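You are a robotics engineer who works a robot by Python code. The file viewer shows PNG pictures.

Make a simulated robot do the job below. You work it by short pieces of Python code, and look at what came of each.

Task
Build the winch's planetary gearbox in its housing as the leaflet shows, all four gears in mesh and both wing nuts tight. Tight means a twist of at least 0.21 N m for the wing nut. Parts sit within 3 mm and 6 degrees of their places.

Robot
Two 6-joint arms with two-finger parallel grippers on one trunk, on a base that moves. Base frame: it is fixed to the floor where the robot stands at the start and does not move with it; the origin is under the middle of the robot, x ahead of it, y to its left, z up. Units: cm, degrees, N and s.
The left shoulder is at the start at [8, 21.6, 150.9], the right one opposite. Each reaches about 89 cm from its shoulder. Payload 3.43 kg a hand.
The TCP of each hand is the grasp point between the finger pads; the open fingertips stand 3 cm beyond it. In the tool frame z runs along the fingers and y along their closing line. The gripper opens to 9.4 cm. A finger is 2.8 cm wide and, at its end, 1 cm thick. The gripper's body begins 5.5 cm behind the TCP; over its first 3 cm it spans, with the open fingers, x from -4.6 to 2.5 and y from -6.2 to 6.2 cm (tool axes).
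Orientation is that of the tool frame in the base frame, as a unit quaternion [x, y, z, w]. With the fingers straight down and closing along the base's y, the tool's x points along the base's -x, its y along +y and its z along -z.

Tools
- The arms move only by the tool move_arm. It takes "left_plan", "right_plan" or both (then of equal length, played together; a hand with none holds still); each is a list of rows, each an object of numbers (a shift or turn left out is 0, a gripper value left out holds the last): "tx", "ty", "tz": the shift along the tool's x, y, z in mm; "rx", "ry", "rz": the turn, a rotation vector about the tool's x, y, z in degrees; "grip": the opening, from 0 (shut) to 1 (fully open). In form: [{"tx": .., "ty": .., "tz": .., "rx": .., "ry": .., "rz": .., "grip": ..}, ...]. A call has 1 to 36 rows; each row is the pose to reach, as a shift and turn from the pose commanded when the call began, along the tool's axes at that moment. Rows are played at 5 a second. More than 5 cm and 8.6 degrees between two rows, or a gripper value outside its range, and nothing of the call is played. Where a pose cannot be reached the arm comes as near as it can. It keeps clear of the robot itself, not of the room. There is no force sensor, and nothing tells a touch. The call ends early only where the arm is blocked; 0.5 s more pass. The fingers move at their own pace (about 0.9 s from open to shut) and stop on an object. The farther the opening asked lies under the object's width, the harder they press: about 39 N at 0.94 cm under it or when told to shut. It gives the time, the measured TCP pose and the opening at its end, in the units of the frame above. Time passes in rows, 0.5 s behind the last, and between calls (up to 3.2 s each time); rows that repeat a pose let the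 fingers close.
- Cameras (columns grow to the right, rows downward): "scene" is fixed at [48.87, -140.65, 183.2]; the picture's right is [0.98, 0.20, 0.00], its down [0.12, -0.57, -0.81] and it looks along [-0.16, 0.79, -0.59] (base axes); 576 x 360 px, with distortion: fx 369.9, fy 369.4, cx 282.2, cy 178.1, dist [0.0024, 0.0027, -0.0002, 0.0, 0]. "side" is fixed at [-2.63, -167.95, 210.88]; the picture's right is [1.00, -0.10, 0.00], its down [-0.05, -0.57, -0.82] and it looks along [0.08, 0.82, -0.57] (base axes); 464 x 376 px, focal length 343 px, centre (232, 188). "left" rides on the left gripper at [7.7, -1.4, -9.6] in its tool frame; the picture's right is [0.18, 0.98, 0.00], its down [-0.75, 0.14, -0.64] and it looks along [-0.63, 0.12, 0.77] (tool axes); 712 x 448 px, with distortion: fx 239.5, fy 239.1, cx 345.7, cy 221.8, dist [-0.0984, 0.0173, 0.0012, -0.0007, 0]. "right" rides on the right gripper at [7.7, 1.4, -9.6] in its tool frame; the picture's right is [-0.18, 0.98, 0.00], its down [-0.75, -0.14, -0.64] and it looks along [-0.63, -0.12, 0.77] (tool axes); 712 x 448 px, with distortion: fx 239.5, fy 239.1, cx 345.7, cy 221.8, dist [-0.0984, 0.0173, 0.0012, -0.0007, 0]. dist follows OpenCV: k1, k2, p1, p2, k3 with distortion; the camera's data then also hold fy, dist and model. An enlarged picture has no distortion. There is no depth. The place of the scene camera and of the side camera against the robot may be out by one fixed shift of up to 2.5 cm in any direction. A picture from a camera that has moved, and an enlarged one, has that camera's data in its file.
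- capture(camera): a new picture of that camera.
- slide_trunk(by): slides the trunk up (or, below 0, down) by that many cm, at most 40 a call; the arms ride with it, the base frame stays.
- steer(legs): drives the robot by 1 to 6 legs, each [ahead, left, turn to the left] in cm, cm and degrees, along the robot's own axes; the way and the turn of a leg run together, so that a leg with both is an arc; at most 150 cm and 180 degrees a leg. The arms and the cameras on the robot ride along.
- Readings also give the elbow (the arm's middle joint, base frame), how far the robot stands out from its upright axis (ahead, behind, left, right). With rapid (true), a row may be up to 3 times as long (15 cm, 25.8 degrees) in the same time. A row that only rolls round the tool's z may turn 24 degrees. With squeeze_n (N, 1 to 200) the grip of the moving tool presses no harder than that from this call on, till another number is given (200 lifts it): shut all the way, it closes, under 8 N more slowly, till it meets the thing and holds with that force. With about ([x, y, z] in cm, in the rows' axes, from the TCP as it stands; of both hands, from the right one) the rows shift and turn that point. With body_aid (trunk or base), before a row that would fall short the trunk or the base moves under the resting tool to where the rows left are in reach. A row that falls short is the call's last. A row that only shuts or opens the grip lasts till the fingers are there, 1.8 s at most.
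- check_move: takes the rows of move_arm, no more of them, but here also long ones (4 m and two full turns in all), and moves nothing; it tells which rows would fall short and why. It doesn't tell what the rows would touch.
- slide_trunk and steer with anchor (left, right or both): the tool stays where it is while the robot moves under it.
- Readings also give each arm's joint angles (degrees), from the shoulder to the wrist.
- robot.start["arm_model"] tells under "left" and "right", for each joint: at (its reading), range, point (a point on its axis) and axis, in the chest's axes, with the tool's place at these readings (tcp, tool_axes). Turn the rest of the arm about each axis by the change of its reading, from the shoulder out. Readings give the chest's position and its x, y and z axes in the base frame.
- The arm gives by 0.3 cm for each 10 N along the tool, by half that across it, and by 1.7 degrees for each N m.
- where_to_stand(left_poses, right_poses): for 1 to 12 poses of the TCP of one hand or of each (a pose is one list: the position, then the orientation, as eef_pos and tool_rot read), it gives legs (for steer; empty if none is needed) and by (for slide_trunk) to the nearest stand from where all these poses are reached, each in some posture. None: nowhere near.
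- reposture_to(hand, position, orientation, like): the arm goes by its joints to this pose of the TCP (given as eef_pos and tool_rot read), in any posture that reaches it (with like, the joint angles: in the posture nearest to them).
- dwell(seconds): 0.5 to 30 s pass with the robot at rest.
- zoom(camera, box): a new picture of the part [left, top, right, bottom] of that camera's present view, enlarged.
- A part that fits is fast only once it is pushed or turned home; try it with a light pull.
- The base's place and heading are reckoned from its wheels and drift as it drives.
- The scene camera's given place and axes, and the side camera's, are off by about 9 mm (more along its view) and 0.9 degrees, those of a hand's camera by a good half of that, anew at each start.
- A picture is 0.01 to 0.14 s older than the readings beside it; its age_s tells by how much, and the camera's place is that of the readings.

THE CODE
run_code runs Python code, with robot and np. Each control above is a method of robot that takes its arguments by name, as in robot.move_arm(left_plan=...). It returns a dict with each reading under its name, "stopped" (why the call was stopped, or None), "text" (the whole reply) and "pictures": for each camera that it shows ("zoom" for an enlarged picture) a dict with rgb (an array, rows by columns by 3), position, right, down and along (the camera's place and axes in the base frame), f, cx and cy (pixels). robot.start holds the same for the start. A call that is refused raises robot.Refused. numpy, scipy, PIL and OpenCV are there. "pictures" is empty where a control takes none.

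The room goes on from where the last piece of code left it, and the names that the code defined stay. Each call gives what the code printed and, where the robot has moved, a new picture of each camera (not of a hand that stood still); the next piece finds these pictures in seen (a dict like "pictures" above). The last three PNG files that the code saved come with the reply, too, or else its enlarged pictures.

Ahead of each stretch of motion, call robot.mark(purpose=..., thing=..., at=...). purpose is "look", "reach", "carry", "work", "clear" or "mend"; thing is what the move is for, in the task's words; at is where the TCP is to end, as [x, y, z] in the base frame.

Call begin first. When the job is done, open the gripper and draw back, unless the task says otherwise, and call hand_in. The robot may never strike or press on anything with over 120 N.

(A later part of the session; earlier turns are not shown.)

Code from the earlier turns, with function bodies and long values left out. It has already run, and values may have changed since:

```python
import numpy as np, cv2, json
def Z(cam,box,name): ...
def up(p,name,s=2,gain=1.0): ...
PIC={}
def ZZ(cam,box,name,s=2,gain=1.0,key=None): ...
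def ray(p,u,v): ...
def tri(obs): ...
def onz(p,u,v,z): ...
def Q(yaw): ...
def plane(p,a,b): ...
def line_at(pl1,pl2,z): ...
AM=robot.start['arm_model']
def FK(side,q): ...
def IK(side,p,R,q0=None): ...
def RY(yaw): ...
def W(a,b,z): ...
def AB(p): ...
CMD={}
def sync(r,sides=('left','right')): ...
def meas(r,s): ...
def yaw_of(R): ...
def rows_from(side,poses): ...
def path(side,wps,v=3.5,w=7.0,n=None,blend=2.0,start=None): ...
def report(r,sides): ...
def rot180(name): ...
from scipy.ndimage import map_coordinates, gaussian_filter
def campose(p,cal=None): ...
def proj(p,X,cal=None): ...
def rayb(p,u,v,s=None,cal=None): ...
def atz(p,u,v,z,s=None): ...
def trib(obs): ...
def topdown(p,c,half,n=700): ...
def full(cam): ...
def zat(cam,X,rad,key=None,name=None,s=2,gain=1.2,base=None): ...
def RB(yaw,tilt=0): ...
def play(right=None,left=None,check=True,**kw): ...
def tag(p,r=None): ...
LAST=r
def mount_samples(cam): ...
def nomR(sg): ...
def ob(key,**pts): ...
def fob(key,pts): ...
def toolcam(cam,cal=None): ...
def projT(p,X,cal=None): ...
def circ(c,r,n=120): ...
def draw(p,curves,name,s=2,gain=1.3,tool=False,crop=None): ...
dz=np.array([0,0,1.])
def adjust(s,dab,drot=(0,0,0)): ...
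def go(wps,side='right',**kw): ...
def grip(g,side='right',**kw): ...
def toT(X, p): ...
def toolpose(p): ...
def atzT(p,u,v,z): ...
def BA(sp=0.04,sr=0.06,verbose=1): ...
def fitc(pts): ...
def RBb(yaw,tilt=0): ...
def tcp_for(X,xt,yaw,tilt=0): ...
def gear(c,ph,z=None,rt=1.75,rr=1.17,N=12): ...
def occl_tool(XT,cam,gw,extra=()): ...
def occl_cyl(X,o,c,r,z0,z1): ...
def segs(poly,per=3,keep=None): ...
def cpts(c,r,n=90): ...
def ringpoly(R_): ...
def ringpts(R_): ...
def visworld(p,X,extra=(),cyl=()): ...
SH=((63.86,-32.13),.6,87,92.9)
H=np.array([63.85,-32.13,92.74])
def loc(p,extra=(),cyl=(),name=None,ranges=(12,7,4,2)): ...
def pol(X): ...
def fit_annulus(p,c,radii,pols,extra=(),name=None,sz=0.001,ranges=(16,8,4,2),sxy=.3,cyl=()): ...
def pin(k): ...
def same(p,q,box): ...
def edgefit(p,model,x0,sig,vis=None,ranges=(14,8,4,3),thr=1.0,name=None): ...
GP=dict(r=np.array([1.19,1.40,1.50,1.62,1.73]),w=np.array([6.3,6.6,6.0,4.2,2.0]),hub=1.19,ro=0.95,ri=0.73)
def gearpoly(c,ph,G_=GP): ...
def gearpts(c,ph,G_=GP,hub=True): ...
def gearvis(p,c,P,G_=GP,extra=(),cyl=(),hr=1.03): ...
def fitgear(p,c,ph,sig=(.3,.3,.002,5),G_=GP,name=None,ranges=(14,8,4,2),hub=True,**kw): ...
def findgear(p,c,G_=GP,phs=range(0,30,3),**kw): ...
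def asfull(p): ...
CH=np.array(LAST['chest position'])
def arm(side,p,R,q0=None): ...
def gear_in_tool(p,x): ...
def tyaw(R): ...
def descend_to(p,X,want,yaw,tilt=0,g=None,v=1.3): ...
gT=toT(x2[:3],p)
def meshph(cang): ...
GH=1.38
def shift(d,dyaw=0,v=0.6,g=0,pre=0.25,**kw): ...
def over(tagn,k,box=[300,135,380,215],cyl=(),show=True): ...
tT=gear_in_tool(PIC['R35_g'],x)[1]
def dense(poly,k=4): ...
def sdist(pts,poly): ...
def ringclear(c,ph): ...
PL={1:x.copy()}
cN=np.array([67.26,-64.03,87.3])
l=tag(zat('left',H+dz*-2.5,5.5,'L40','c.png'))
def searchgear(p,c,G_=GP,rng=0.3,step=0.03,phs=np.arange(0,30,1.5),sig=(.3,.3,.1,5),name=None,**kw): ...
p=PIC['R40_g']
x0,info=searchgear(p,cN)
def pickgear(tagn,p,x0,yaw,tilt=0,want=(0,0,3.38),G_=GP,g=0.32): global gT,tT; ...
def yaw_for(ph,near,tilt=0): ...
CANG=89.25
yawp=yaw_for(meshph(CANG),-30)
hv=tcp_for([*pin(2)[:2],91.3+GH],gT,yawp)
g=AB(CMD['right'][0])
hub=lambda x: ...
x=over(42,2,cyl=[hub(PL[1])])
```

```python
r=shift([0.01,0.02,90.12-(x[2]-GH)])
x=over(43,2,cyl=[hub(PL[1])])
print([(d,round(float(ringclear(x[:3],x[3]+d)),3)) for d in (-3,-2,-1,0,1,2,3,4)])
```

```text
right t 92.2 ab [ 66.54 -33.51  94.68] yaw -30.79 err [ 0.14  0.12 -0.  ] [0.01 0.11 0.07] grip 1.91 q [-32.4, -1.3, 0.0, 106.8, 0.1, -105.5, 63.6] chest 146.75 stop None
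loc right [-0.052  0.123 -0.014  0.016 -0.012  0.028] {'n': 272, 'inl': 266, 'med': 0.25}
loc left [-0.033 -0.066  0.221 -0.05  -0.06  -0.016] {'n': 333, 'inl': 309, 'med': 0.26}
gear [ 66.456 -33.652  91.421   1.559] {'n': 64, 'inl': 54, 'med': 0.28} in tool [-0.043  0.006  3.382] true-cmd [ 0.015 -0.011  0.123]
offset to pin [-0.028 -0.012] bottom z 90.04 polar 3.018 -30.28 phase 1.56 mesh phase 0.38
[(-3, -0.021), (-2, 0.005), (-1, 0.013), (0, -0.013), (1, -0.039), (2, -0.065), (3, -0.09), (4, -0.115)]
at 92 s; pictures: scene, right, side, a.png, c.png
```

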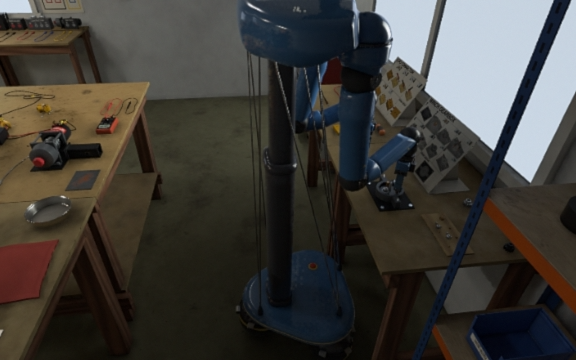

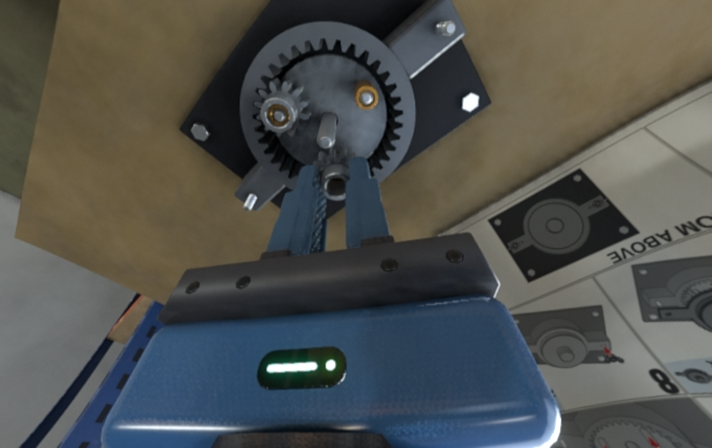

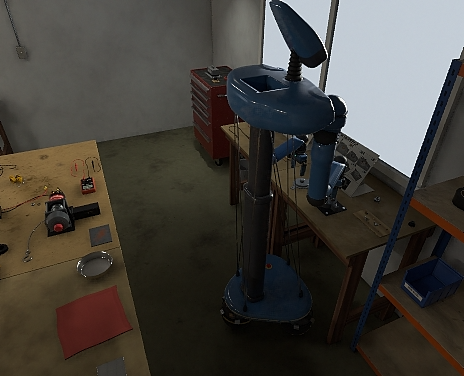

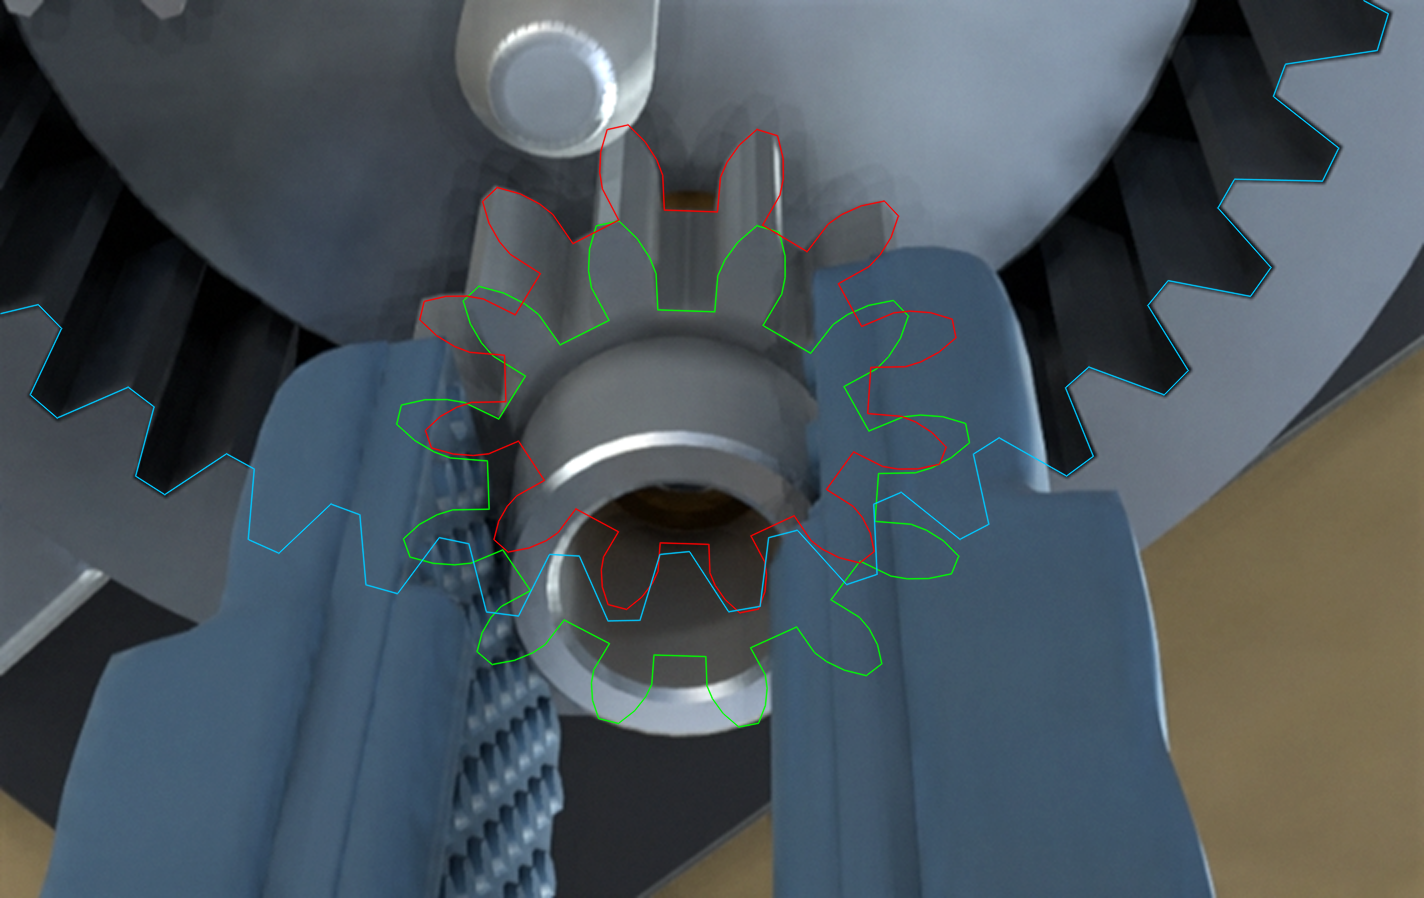

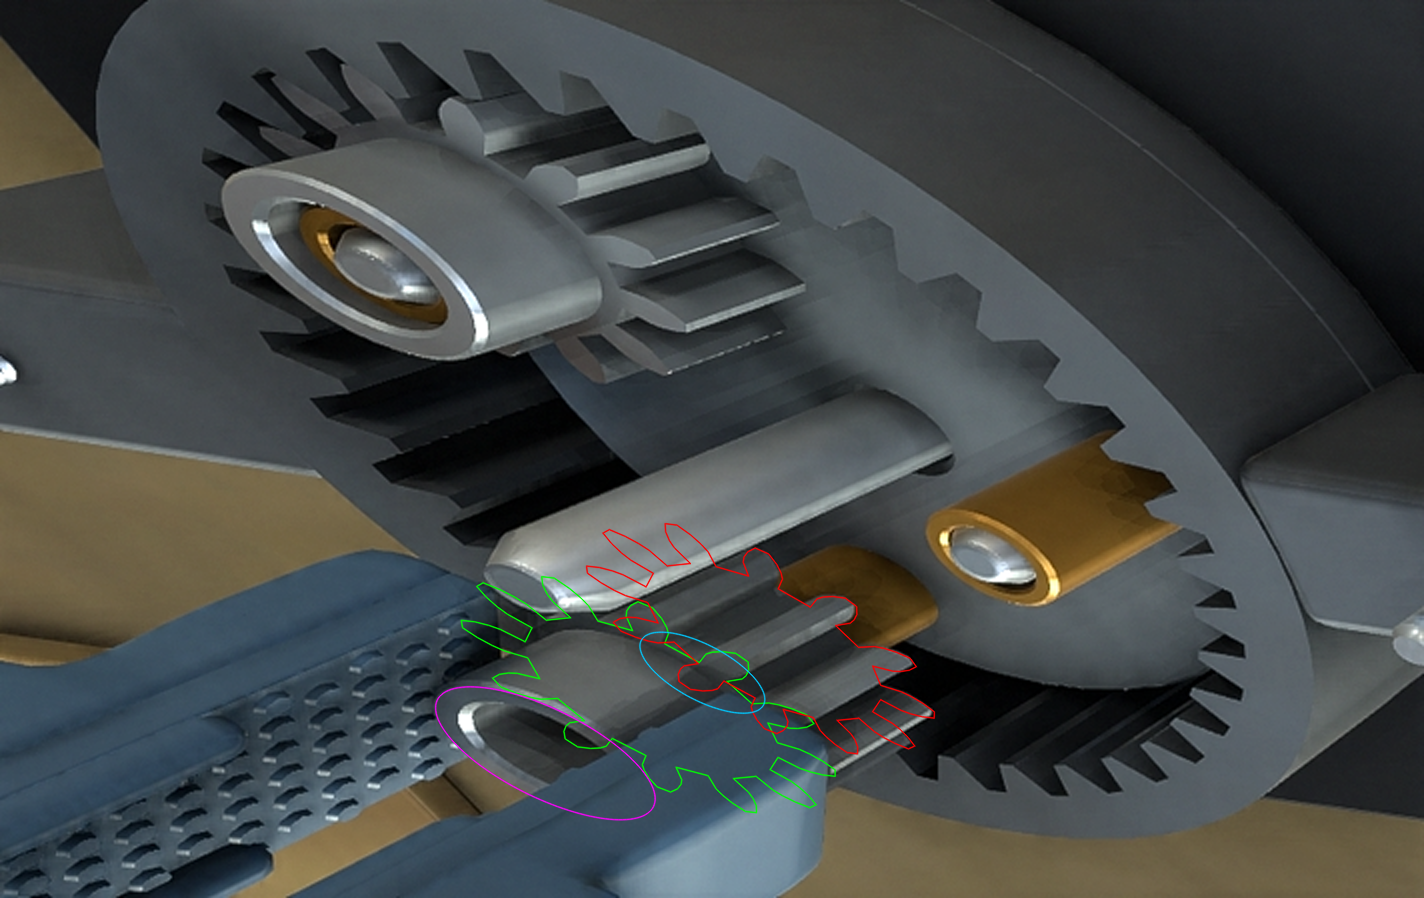

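```python
r=shift([-0.04,-0.01,88.47-(x[2]-GH)],dyaw=-0.4,v=0.4,pre=0.02)
x=over(44,2,cyl=[hub(PL[1])])
def sunph(x): return (2*pol(x)[1]-x[3]+15)%30
print('sun phase by planet',sunph(PL[1]),sunph(x))
q=PIC['R44_h'];x1,info=fitgear(q,PL[1][:3],PL[1][3],sig=(.1,.1,.005,3),ranges=(6,4,2),cyl=[SH]);print(x1,info,pol(x1),sunph(x1))
```

```text
right t 93.7 ab [ 66.49 -33.7   93.22] yaw -31.14 err [ 0.12 -0.06  0.11] [ 0.11 -0.01  0.11] grip 1.91 q [-32.3, -1.7, 0.0, 104.4, 0.1, -102.7, 64.0] chest 146.75 stop None
loc right [-0.048  0.033 -0.019  0.013 -0.006  0.07 ] {'n': 254, 'inl': 242, 'med': 0.24}
loc left [-0.03  -0.069  0.225 -0.048 -0.058 -0.017] {'n': 316, 'inl': 292, 'med': 0.27}
gear [ 66.425 -33.693  89.877   1.048] {'n': 65, 'inl': 56, 'med': 0.28} in tool [-0.039  0.004  3.382] true-cmd [ 0.027 -0.043  0.149]
offset to pin [0.003 0.029] bottom z 88.5 polar 3.012 -31.25 phase 1.05 mesh phase 2.32
sun phase by planet 10.717171586075551 11.45197751649301
[ 61.207 -33.645  89.767   2.524] {'n': 163, 'inl': 143, 'med': 0.34} (np.float64(3.046), np.float64(-150.18)) 12.115771106602153
at 94 s; pictures: scene, right, side, a.png, c.png
```

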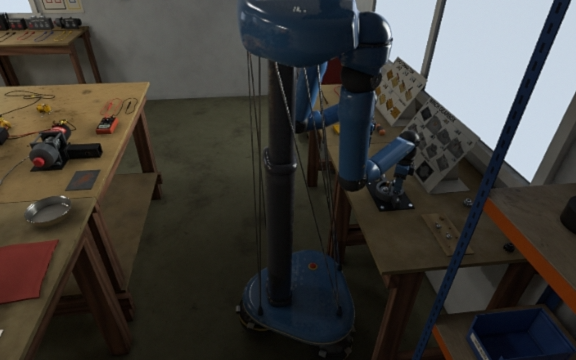

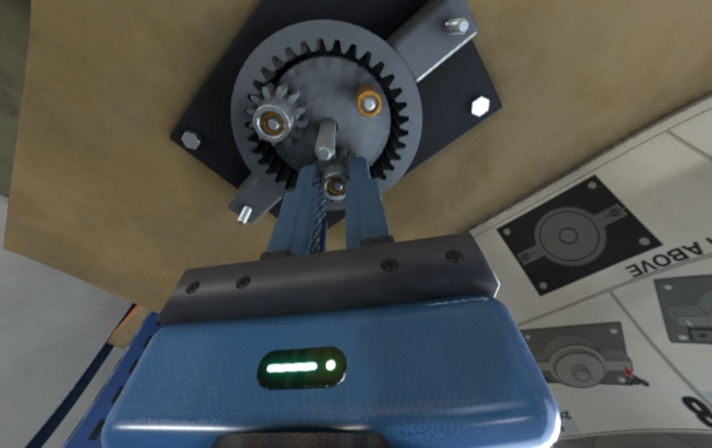

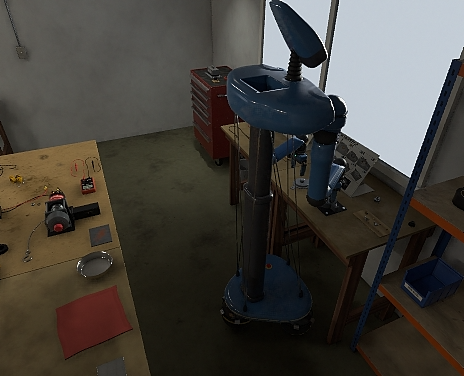

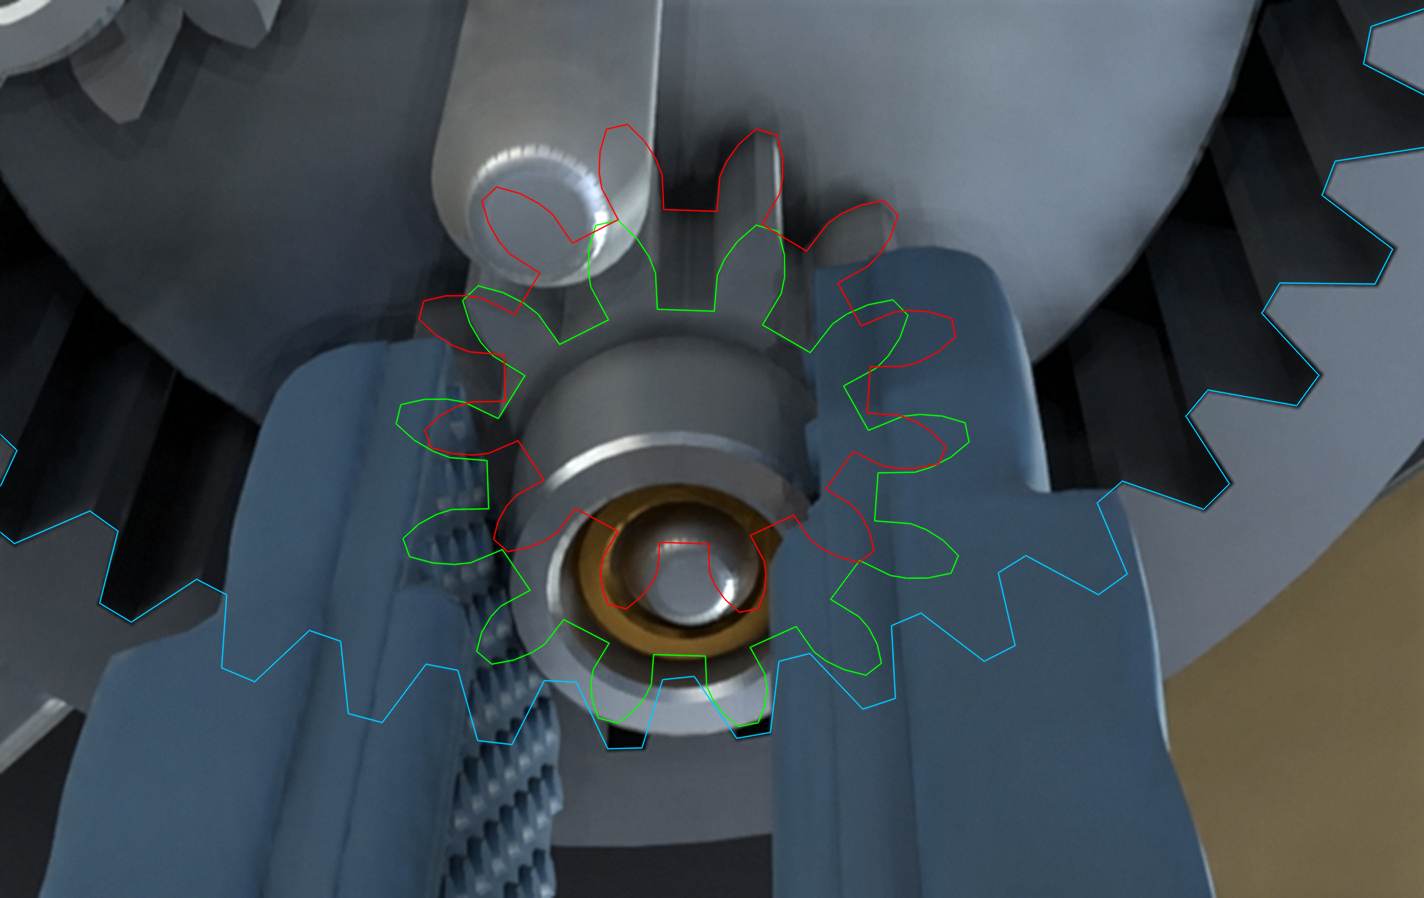

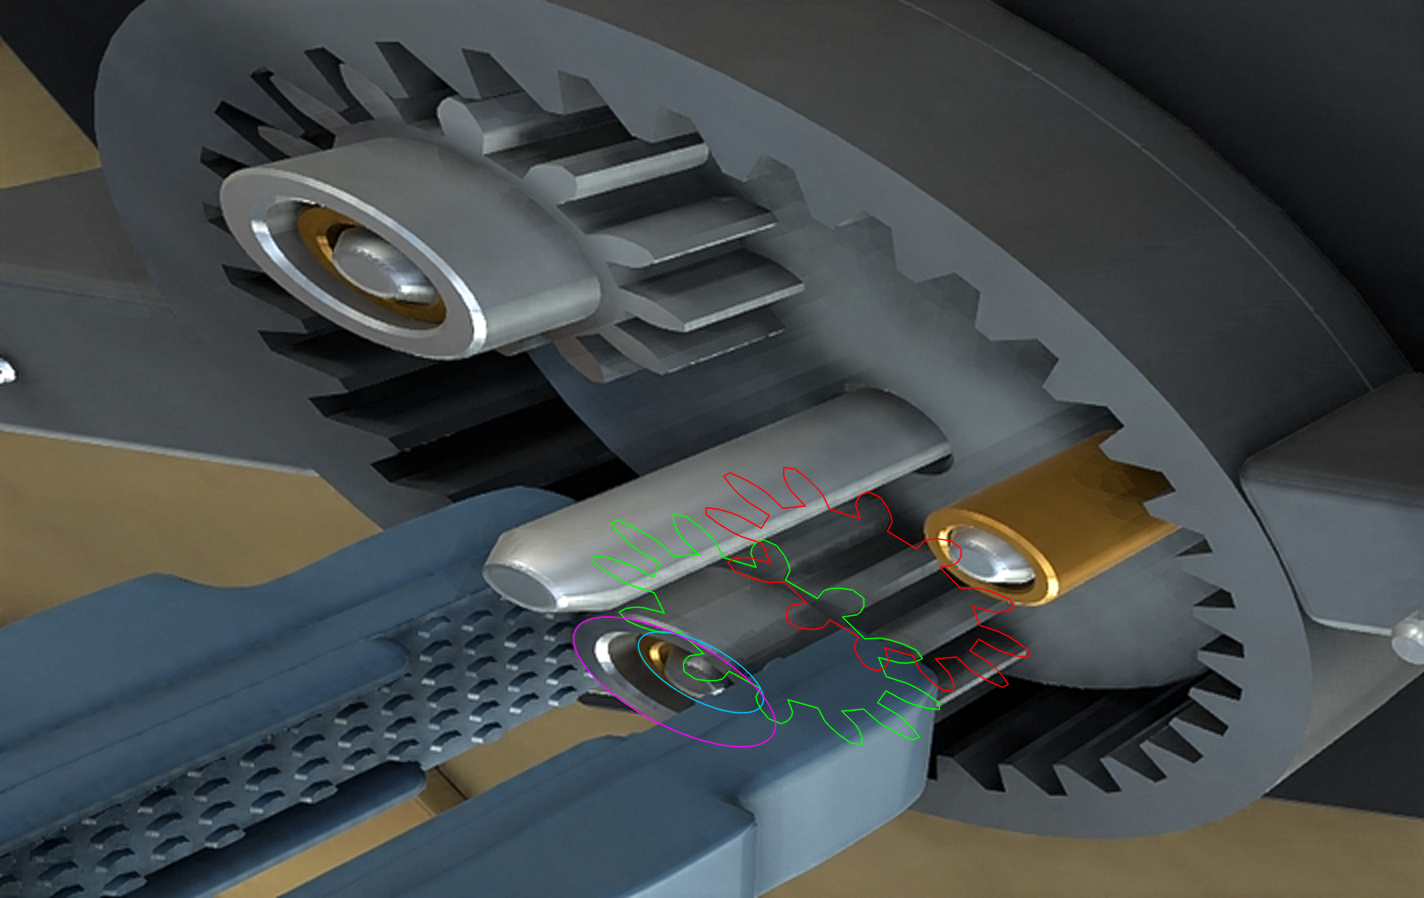

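```python
import inspect
print(x, PL, CMD['right'][0], AB(CMD['right'][0]))
```

```text
[ 66.425 -33.693  89.877   1.048] {1: array([ 61.24 , -33.583,  89.765,   2.483])} [ 73.454 -11.871  93.11 ] [ 66.368 -33.642  93.11 ]
at 94 s; pictures: none, as the robot has not moved
```

```python
PL[2]=x.copy()
l=tag(zat('left',np.array([66.4,-33.6,91.5]),4.5,'L45','a.png'))
for nm,X,want in [('p3',(93.84,-42.11,87.3),(0,0,3.38)),('sun',(95.4,-67.3,87.3),(0.9,0,3.3))]:
  for yaw in (0,-14):
    for tilt in (0,3,5,8,11,14,17,20):
        out=[]
        for up_ in (0,3.2):
            T=tcp_for(X,want,yaw,tilt)+dz*up_
            pl=path('right',[(W(66.4,-33.6,97.3),RB(-31.2),None),(W(*T),RB(yaw,tilt),None)],v=4)
            c=robot.check_move(right_plan=rows_from('right',pl))
            out.append('every row is in reach' in c['text'])
        print(nm,yaw,tilt,out)
```

```text
p3 0 0 [True, True]
p3 0 3 [True, True]
p3 0 5 [True, True]
p3 0 8 [True, True]
p3 0 11 [True, True]
p3 0 14 [True, True]
p3 0 17 [True, True]
p3 0 20 [True, True]
p3 -14 0 [True, True]
p3 -14 3 [True, True]
p3 -14 5 [True, True]
p3 -14 8 [True, True]
p3 -14 11 [True, True]
p3 -14 14 [True, True]
p3 -14 17 [True, True]
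p3 -14 20 [True, True]
sun 0 0 [False, False]
sun 0 3 [False, True]
sun 0 5 [True, True]
sun 0 8 [True, True]
sun 0 11 [True, True]
sun 0 14 [True, True]
sun 0 17 [True, True]
sun 0 20 [True, True]
sun -14 0 [False, False]
sun -14 3 [False, True]
sun -14 5 [True, True]
sun -14 8 [True, True]
sun -14 11 [True, True]
sun -14 14 [True, True]
sun -14 17 [True, True]
sun -14 20 [True, True]
at 94 s; pictures: scene, side, a.png
```

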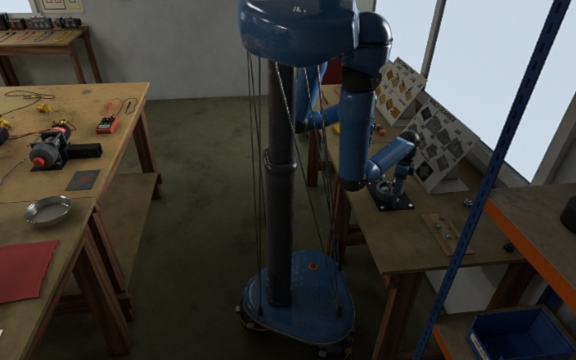

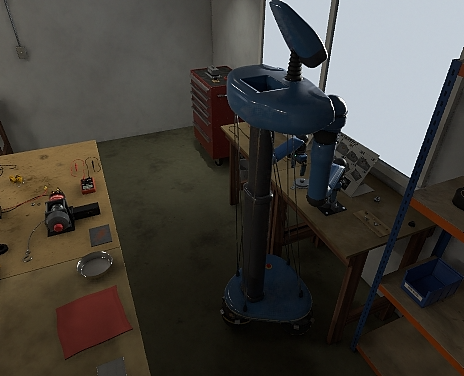

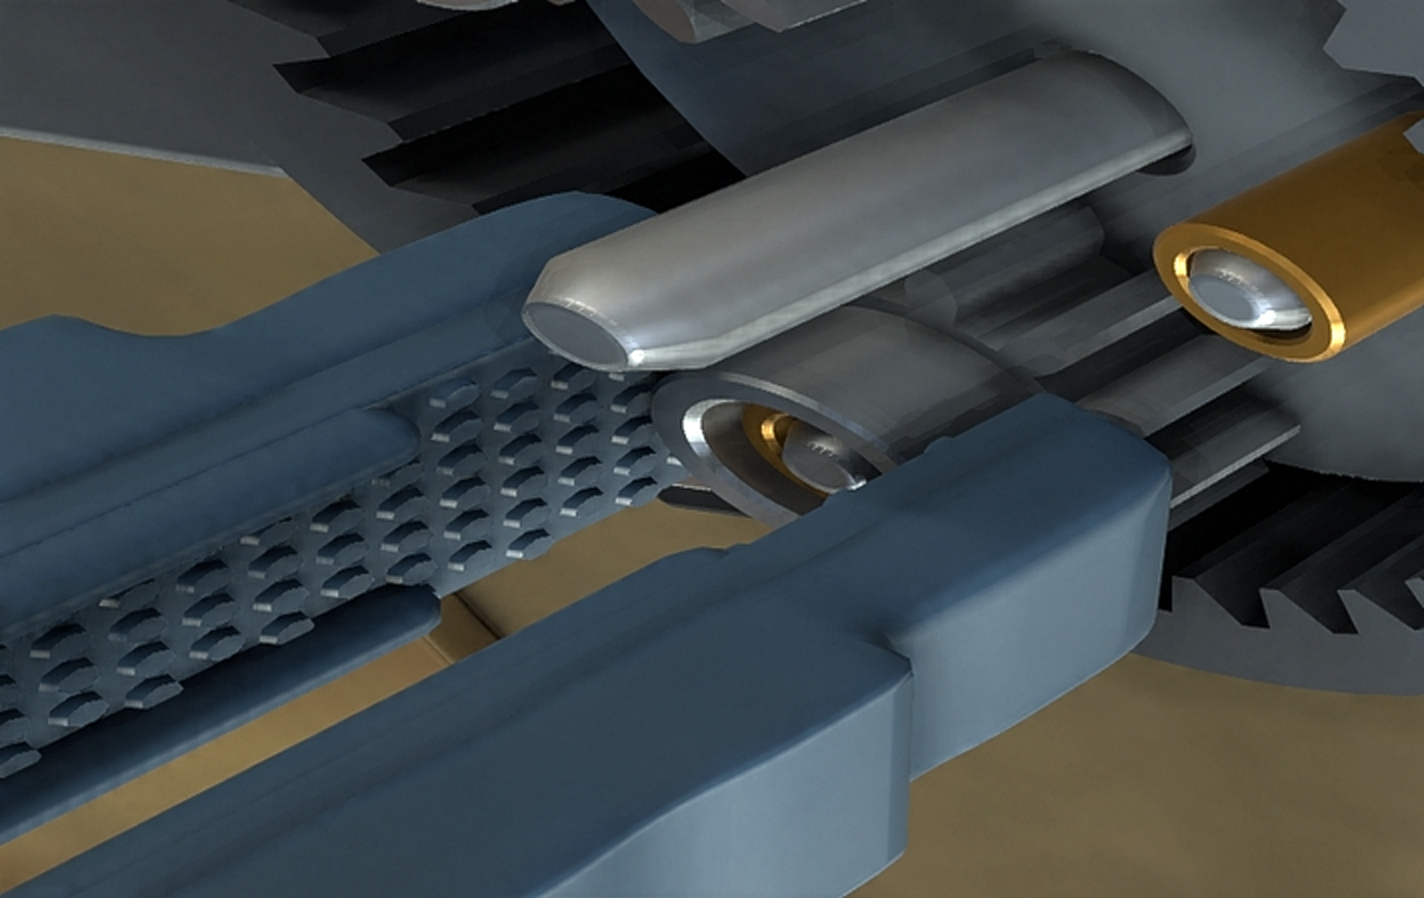

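```python
print(AM['right']['range'], AB(CH))
q0=np.array(LAST['right_joints']) if 'right_joints' in LAST else None
print([k for k in LAST.keys()])
for nm,X,want in [('p3',(93.84,-42.11,87.3),(0,0,3.38)),('sun',(95.4,-67.3,87.3),(0.9,0,3.3))]:
  for yaw in (0,-14):
    for tilt in (0,3,5,8,11,14):
        T=tcp_for(X,want,yaw,tilt)
        q,e,pts=arm('right',T,RB(yaw,tilt))
        print(nm,yaw,tilt,q.round(1),round(e,2))
print(LAST['text'])
```

```text
[[-107.0, 107.0], [-66.0, 124.0], [0.0, 0.0], [2.0, 147.0], [-164.0, 164.0], [-115.0, 115.0], [-172.0, 172.0]] [ 29.273 -30.892 146.76 ]
['stopped', 'text', 't', 'left_eef_pos', 'left_tool_rot', 'left_grip_width', 'left_joint angles', 'left_elbow', 'right_eef_pos', 'right_tool_rot', 'right_grip_width', 'right_joint angles', 'right_elbow', "right joints allow a turn about the tool's z of", 'trunk travel left (down, up)', 'robot x, y, heading', 'stands out', 'chest position', 'chest axes', 'pictures']
p3 0 0 [ -9.8  43.6   0.   31.1   0.  -74.8  10.3] 0.0
p3 0 3 [-10.   39.    0.   39.8  -0.6 -75.9  10.7] 0.0
p3 0 5 [-10.2  36.5   0.   44.1  -0.9 -75.8  10.9] 0.0
p3 0 8 [-10.4  33.4   0.   49.5  -1.6 -75.   11.2] 0.0
p3 0 11 [-10.7  30.5   0.   54.   -2.2 -73.7  11.6] 0.0
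p3 0 14 [-11.   28.    0.   57.8  -2.9 -72.   12. ] 0.0
p3 -14 0 [ -9.8  43.6   0.   31.2   0.  -74.8  24.3] 0.0
p3 -14 3 [-10.3  39.3   0.   39.2  -1.3 -75.8  25.1] 0.0
p3 -14 5 [-10.7  37.    0.   43.3  -2.2 -75.8  25.7] 0.0
p3 -14 8 [-11.3  34.    0.   48.4  -3.6 -75.2  26.5] 0.0
p3 -14 11 [-11.8  31.4   0.   52.6  -5.  -74.1  27.3] 0.0
p3 -14 14 [-12.4  29.    0.   56.1  -6.6 -72.7  28.2] 0.0
sun 0 0 [ 14.7  53.3   0.   12.5   0.  -62.9 -14.2] 1.55
sun 0 3 [ 15.   53.    0.   12.5   0.8 -61.2 -14.9] 0.77
sun 0 5 [ 15.2  52.8   0.   12.5   1.5 -60.  -15.4] 0.25
sun 0 8 [ 15.5  44.9   0.   28.3   2.3 -65.5 -15.8] 0.0
sun 0 11 [ 15.9  40.1   0.   37.2   3.2 -66.7 -16.3] 0.0
sun 0 14 [ 16.2  36.5   0.   43.3   4.1 -66.4 -16.9] 0.0
sun -14 0 [ 14.9  53.3   0.   12.5   0.  -62.9  -0.4] 1.57
sun -14 3 [ 14.9  53.    0.   12.5   0.  -61.1  -0.4] 0.76
sun -14 5 [ 14.9  52.8   0.   12.5   0.  -59.9  -0.5] 0.23
sun -14 8 [ 15.   44.5   0.   29.1   0.1 -65.6  -0.5] 0.0
sun -14 11 [ 15.   39.7   0.   38.    0.1 -66.6  -0.5] 0.0
sun -14 14 [ 15.   36.    0.   44.2   0.1 -66.2  -0.5] 0.0
t: 93.7
left_eef_pos: [57.73, 10.84, 98.74]
left_tool_rot: [-0.154, 0.988, -0.001, -0.001]
left_grip_width: 9.39
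left_joint angles: [5.0, -21.3, 0.0, 131.9, 0.0, -110.8, -5.6]
left_elbow: [29.27, -1.26, 111.69]
right_eef_pos: [73.59, -11.89, 93.22]
right_tool_rot: [0.117, 0.993, 0.001, 0.0]
right_grip_width: 1.91
right_joint angles: [-32.3, -1.7, 0.0, 104.4, 0.1, -102.7, 64.0]
right_elbow: [53.14, -36.11, 110.33]
right joints allow a turn about the tool's z of: [100.0, -230.0]
trunk travel left (down, up): [-79.7, 4.3]
robot x, y, heading: [37.36, -20.56, 18.3]
stands out: [42.4, 39.7, 33.8, 37.9]
chest position: [37.26, -20.43, 146.75]
chest axes: [[0.9501, 0.3119, -0.0002], [-0.3119, 0.9501, -0.0001], [0.0001, 0.0002, 1.0]]
at 94 s; pictures: none, as the robot has not moved
```

```python
p0=AB(CMD['right'][0])
robot.mark(purpose='clear',thing='second planet gear',at=list(W(p0[0],p0[1],96.5)))
grip(0.27)
l=tag(zat('left',H+dz*-1.5,5.5,'L45b','c.png'))
X3=np.array([93.84,-42.11,87.3]);T=tcp_for(X3,(0,0,3.38),0,3)
robot.mark(purpose='reach',thing='third planet gear',at=list(W(*T)))
r=go([((p0[0],p0[1],97.3),-31.2,0.27),((78,-43.5,97.3),(-10,2),0.32),((T[0]-1.5,T[1]-0.3,96.3),(0,3),0.32),((T[0],T[1],93.9),(0,3),0.32)])
print(r['stopped'],r['chest position'],r['right_joint angles'])
p=tag(zat('right',X3,3.0,'R45'));GCUR=GP
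x3,info=searchgear(p,X3,GP,rng=.45,name='a.png')
```

```text
right t 94.4 ab [ 66.51 -33.71  93.19] yaw -31.14 err [ 0.14 -0.07  0.08] [0.01 0.11 0.11] grip 2.51 q [-32.3, -1.7, 0.0, 104.3, 0.1, -102.7, 64.0] chest 146.76 stop None
right t 97.9 ab [ 93.67 -42.18  93.9 ] yaw -0.2 err [ 0.01 -0.07  0.  ] [ 0.34  0.04 -0.2 ] grip 3.03 q [-9.9, 36.5, 0.0, 50.6, -0.3, -84.0, 10.5] chest 146.75 stop None
None [37.26, -20.44, 146.75] [-9.9, 36.5, 0.0, 50.6, -0.3, -84.0, 10.5]
gear [ 93.756 -42.162  87.212  21.941] {'n': 165, 'inl': 161, 'med': 0.23}
at 98 s; pictures: scene, right, side, c.png, a.png
```

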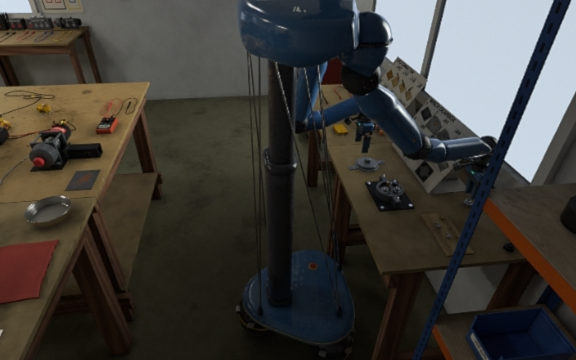

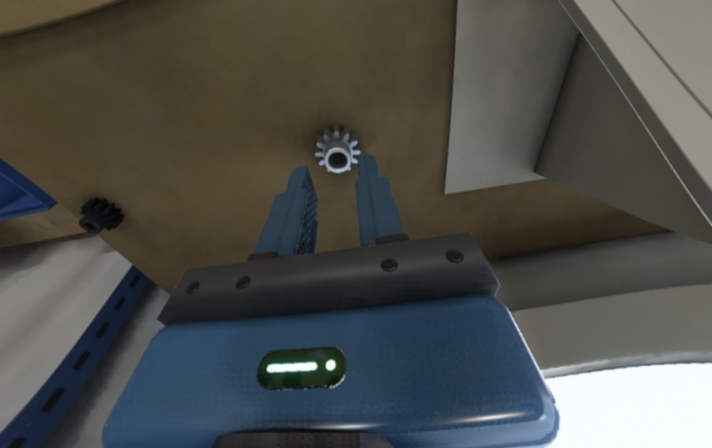

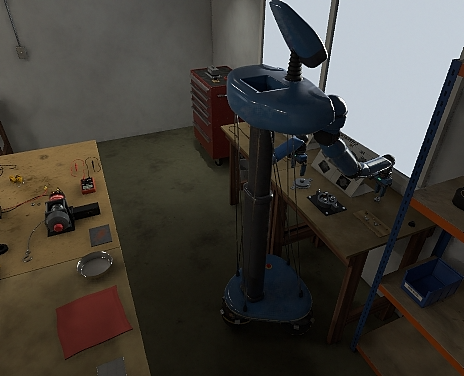

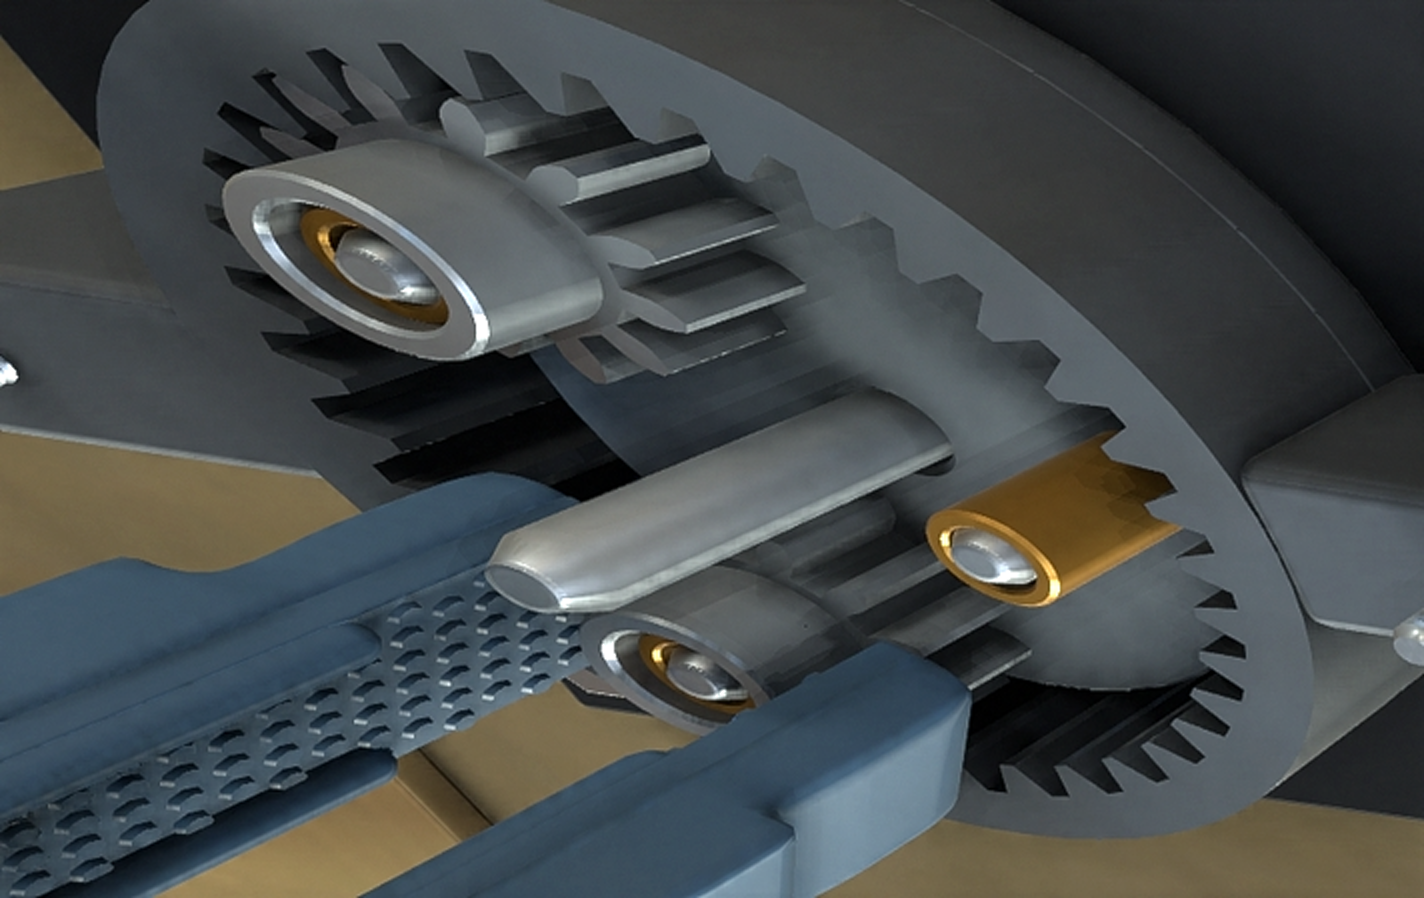

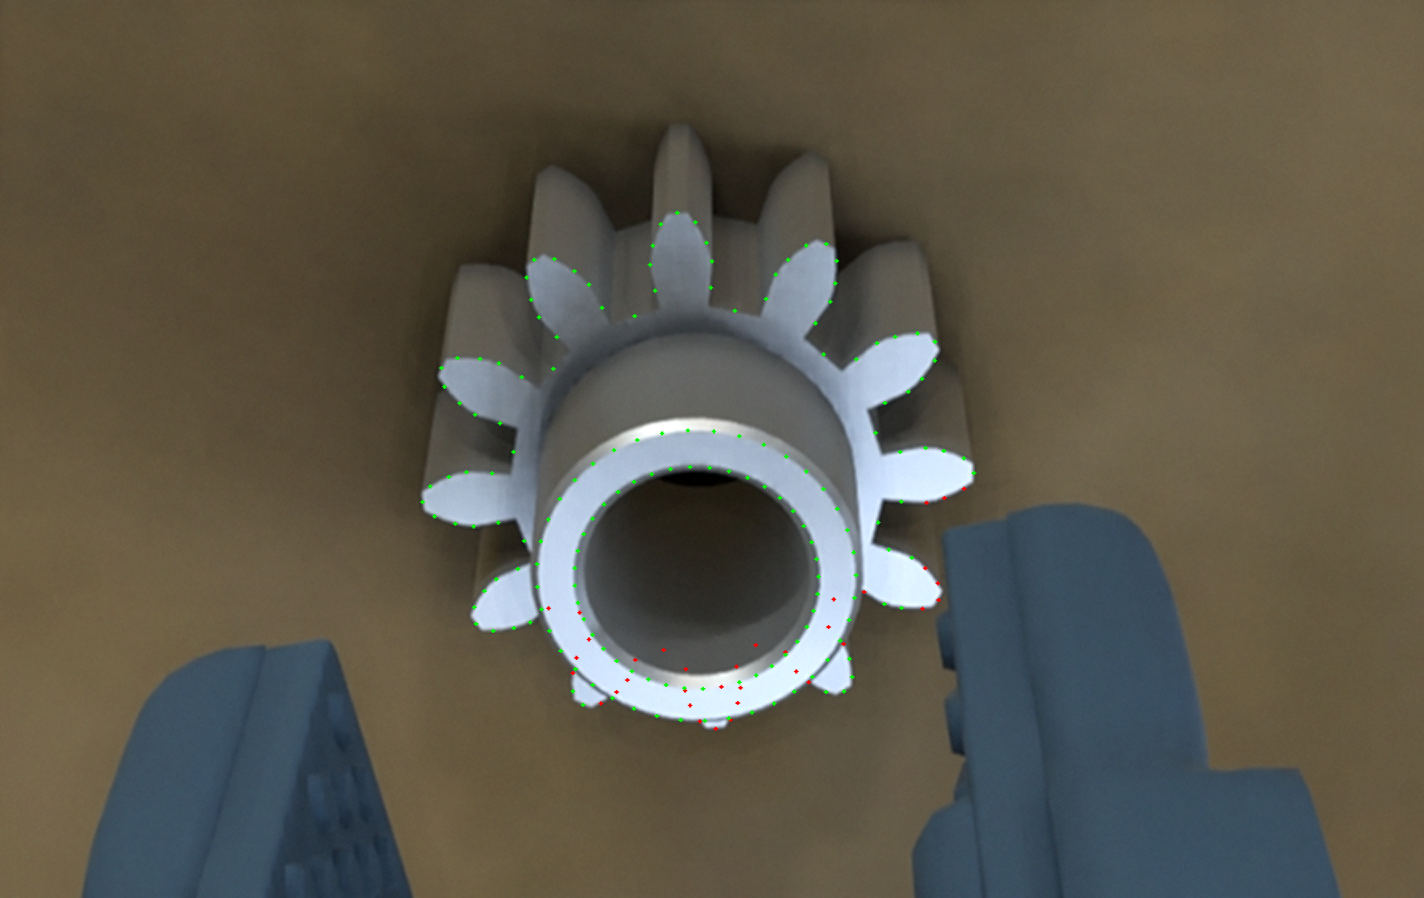

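```python
l=tag(zat('left',H+dz*-2.5,5.5,'L46'));loc(l,ranges=(16,12,7,4,2))
for k in (1,2):
    xx,info=fitgear(l,np.r_[PL[k][:2],89.81],PL[k][3],sig=(.1,.1,.02,3),ranges=(7,5,3,2),G_=GP,name='c.png' if k==2 else None);print(k,xx,info,pol(xx),sunph(xx))
x3b=pickgear(46,p,x3,0,3)
print(LAST['right_grip_width'])
```

```text
loc left [-0.046 -0.074  0.231 -0.037 -0.066 -0.011] {'n': 339, 'inl': 318, 'med': 0.26}
1 [ 61.232 -33.674  89.81    2.664] {'n': 157, 'inl': 150, 'med': 0.24} (np.float64(3.039), np.float64(-149.46)) 13.415558431070394
2 [ 66.436 -33.743  89.811   0.643] {'n': 131, 'inl': 120, 'med': 0.24} (np.float64(3.048), np.float64(-31.96)) 10.437044411110136
right t 99.1 ab [ 93.43 -42.    90.63] yaw -0.2 err [-0.1   0.04 -0.02] [ 0.34  0.04 -0.2 ] grip 3.03 q [-10.0, 38.2, 0.0, 41.6, -0.3, -76.7, 10.7] chest 146.76 stop None
gear [ 93.805 -42.155  87.44   22.032] {'n': 133, 'inl': 131, 'med': 0.23}
in tool [-0.04  -0.04   3.366]
right t 100.1 ab [ 93.44 -42.05  90.66] yaw -0.2 err [-0.09 -0.01  0.01] [ 0.23  0.02 -0.2 ] grip 1.94 q [-10.0, 38.1, 0.0, 41.7, -0.3, -76.7, 10.8] chest 146.76 stop None
gear [ 93.682 -42.069  87.33   22.02 ] {'n': 68, 'inl': 67, 'med': 0.23}
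in tool [-0.078 -0.018  3.369] [-0.924  0.379  0.05 ]
1.94
at 100 s; pictures: scene, right, side, c.png, b.png, a.png
```

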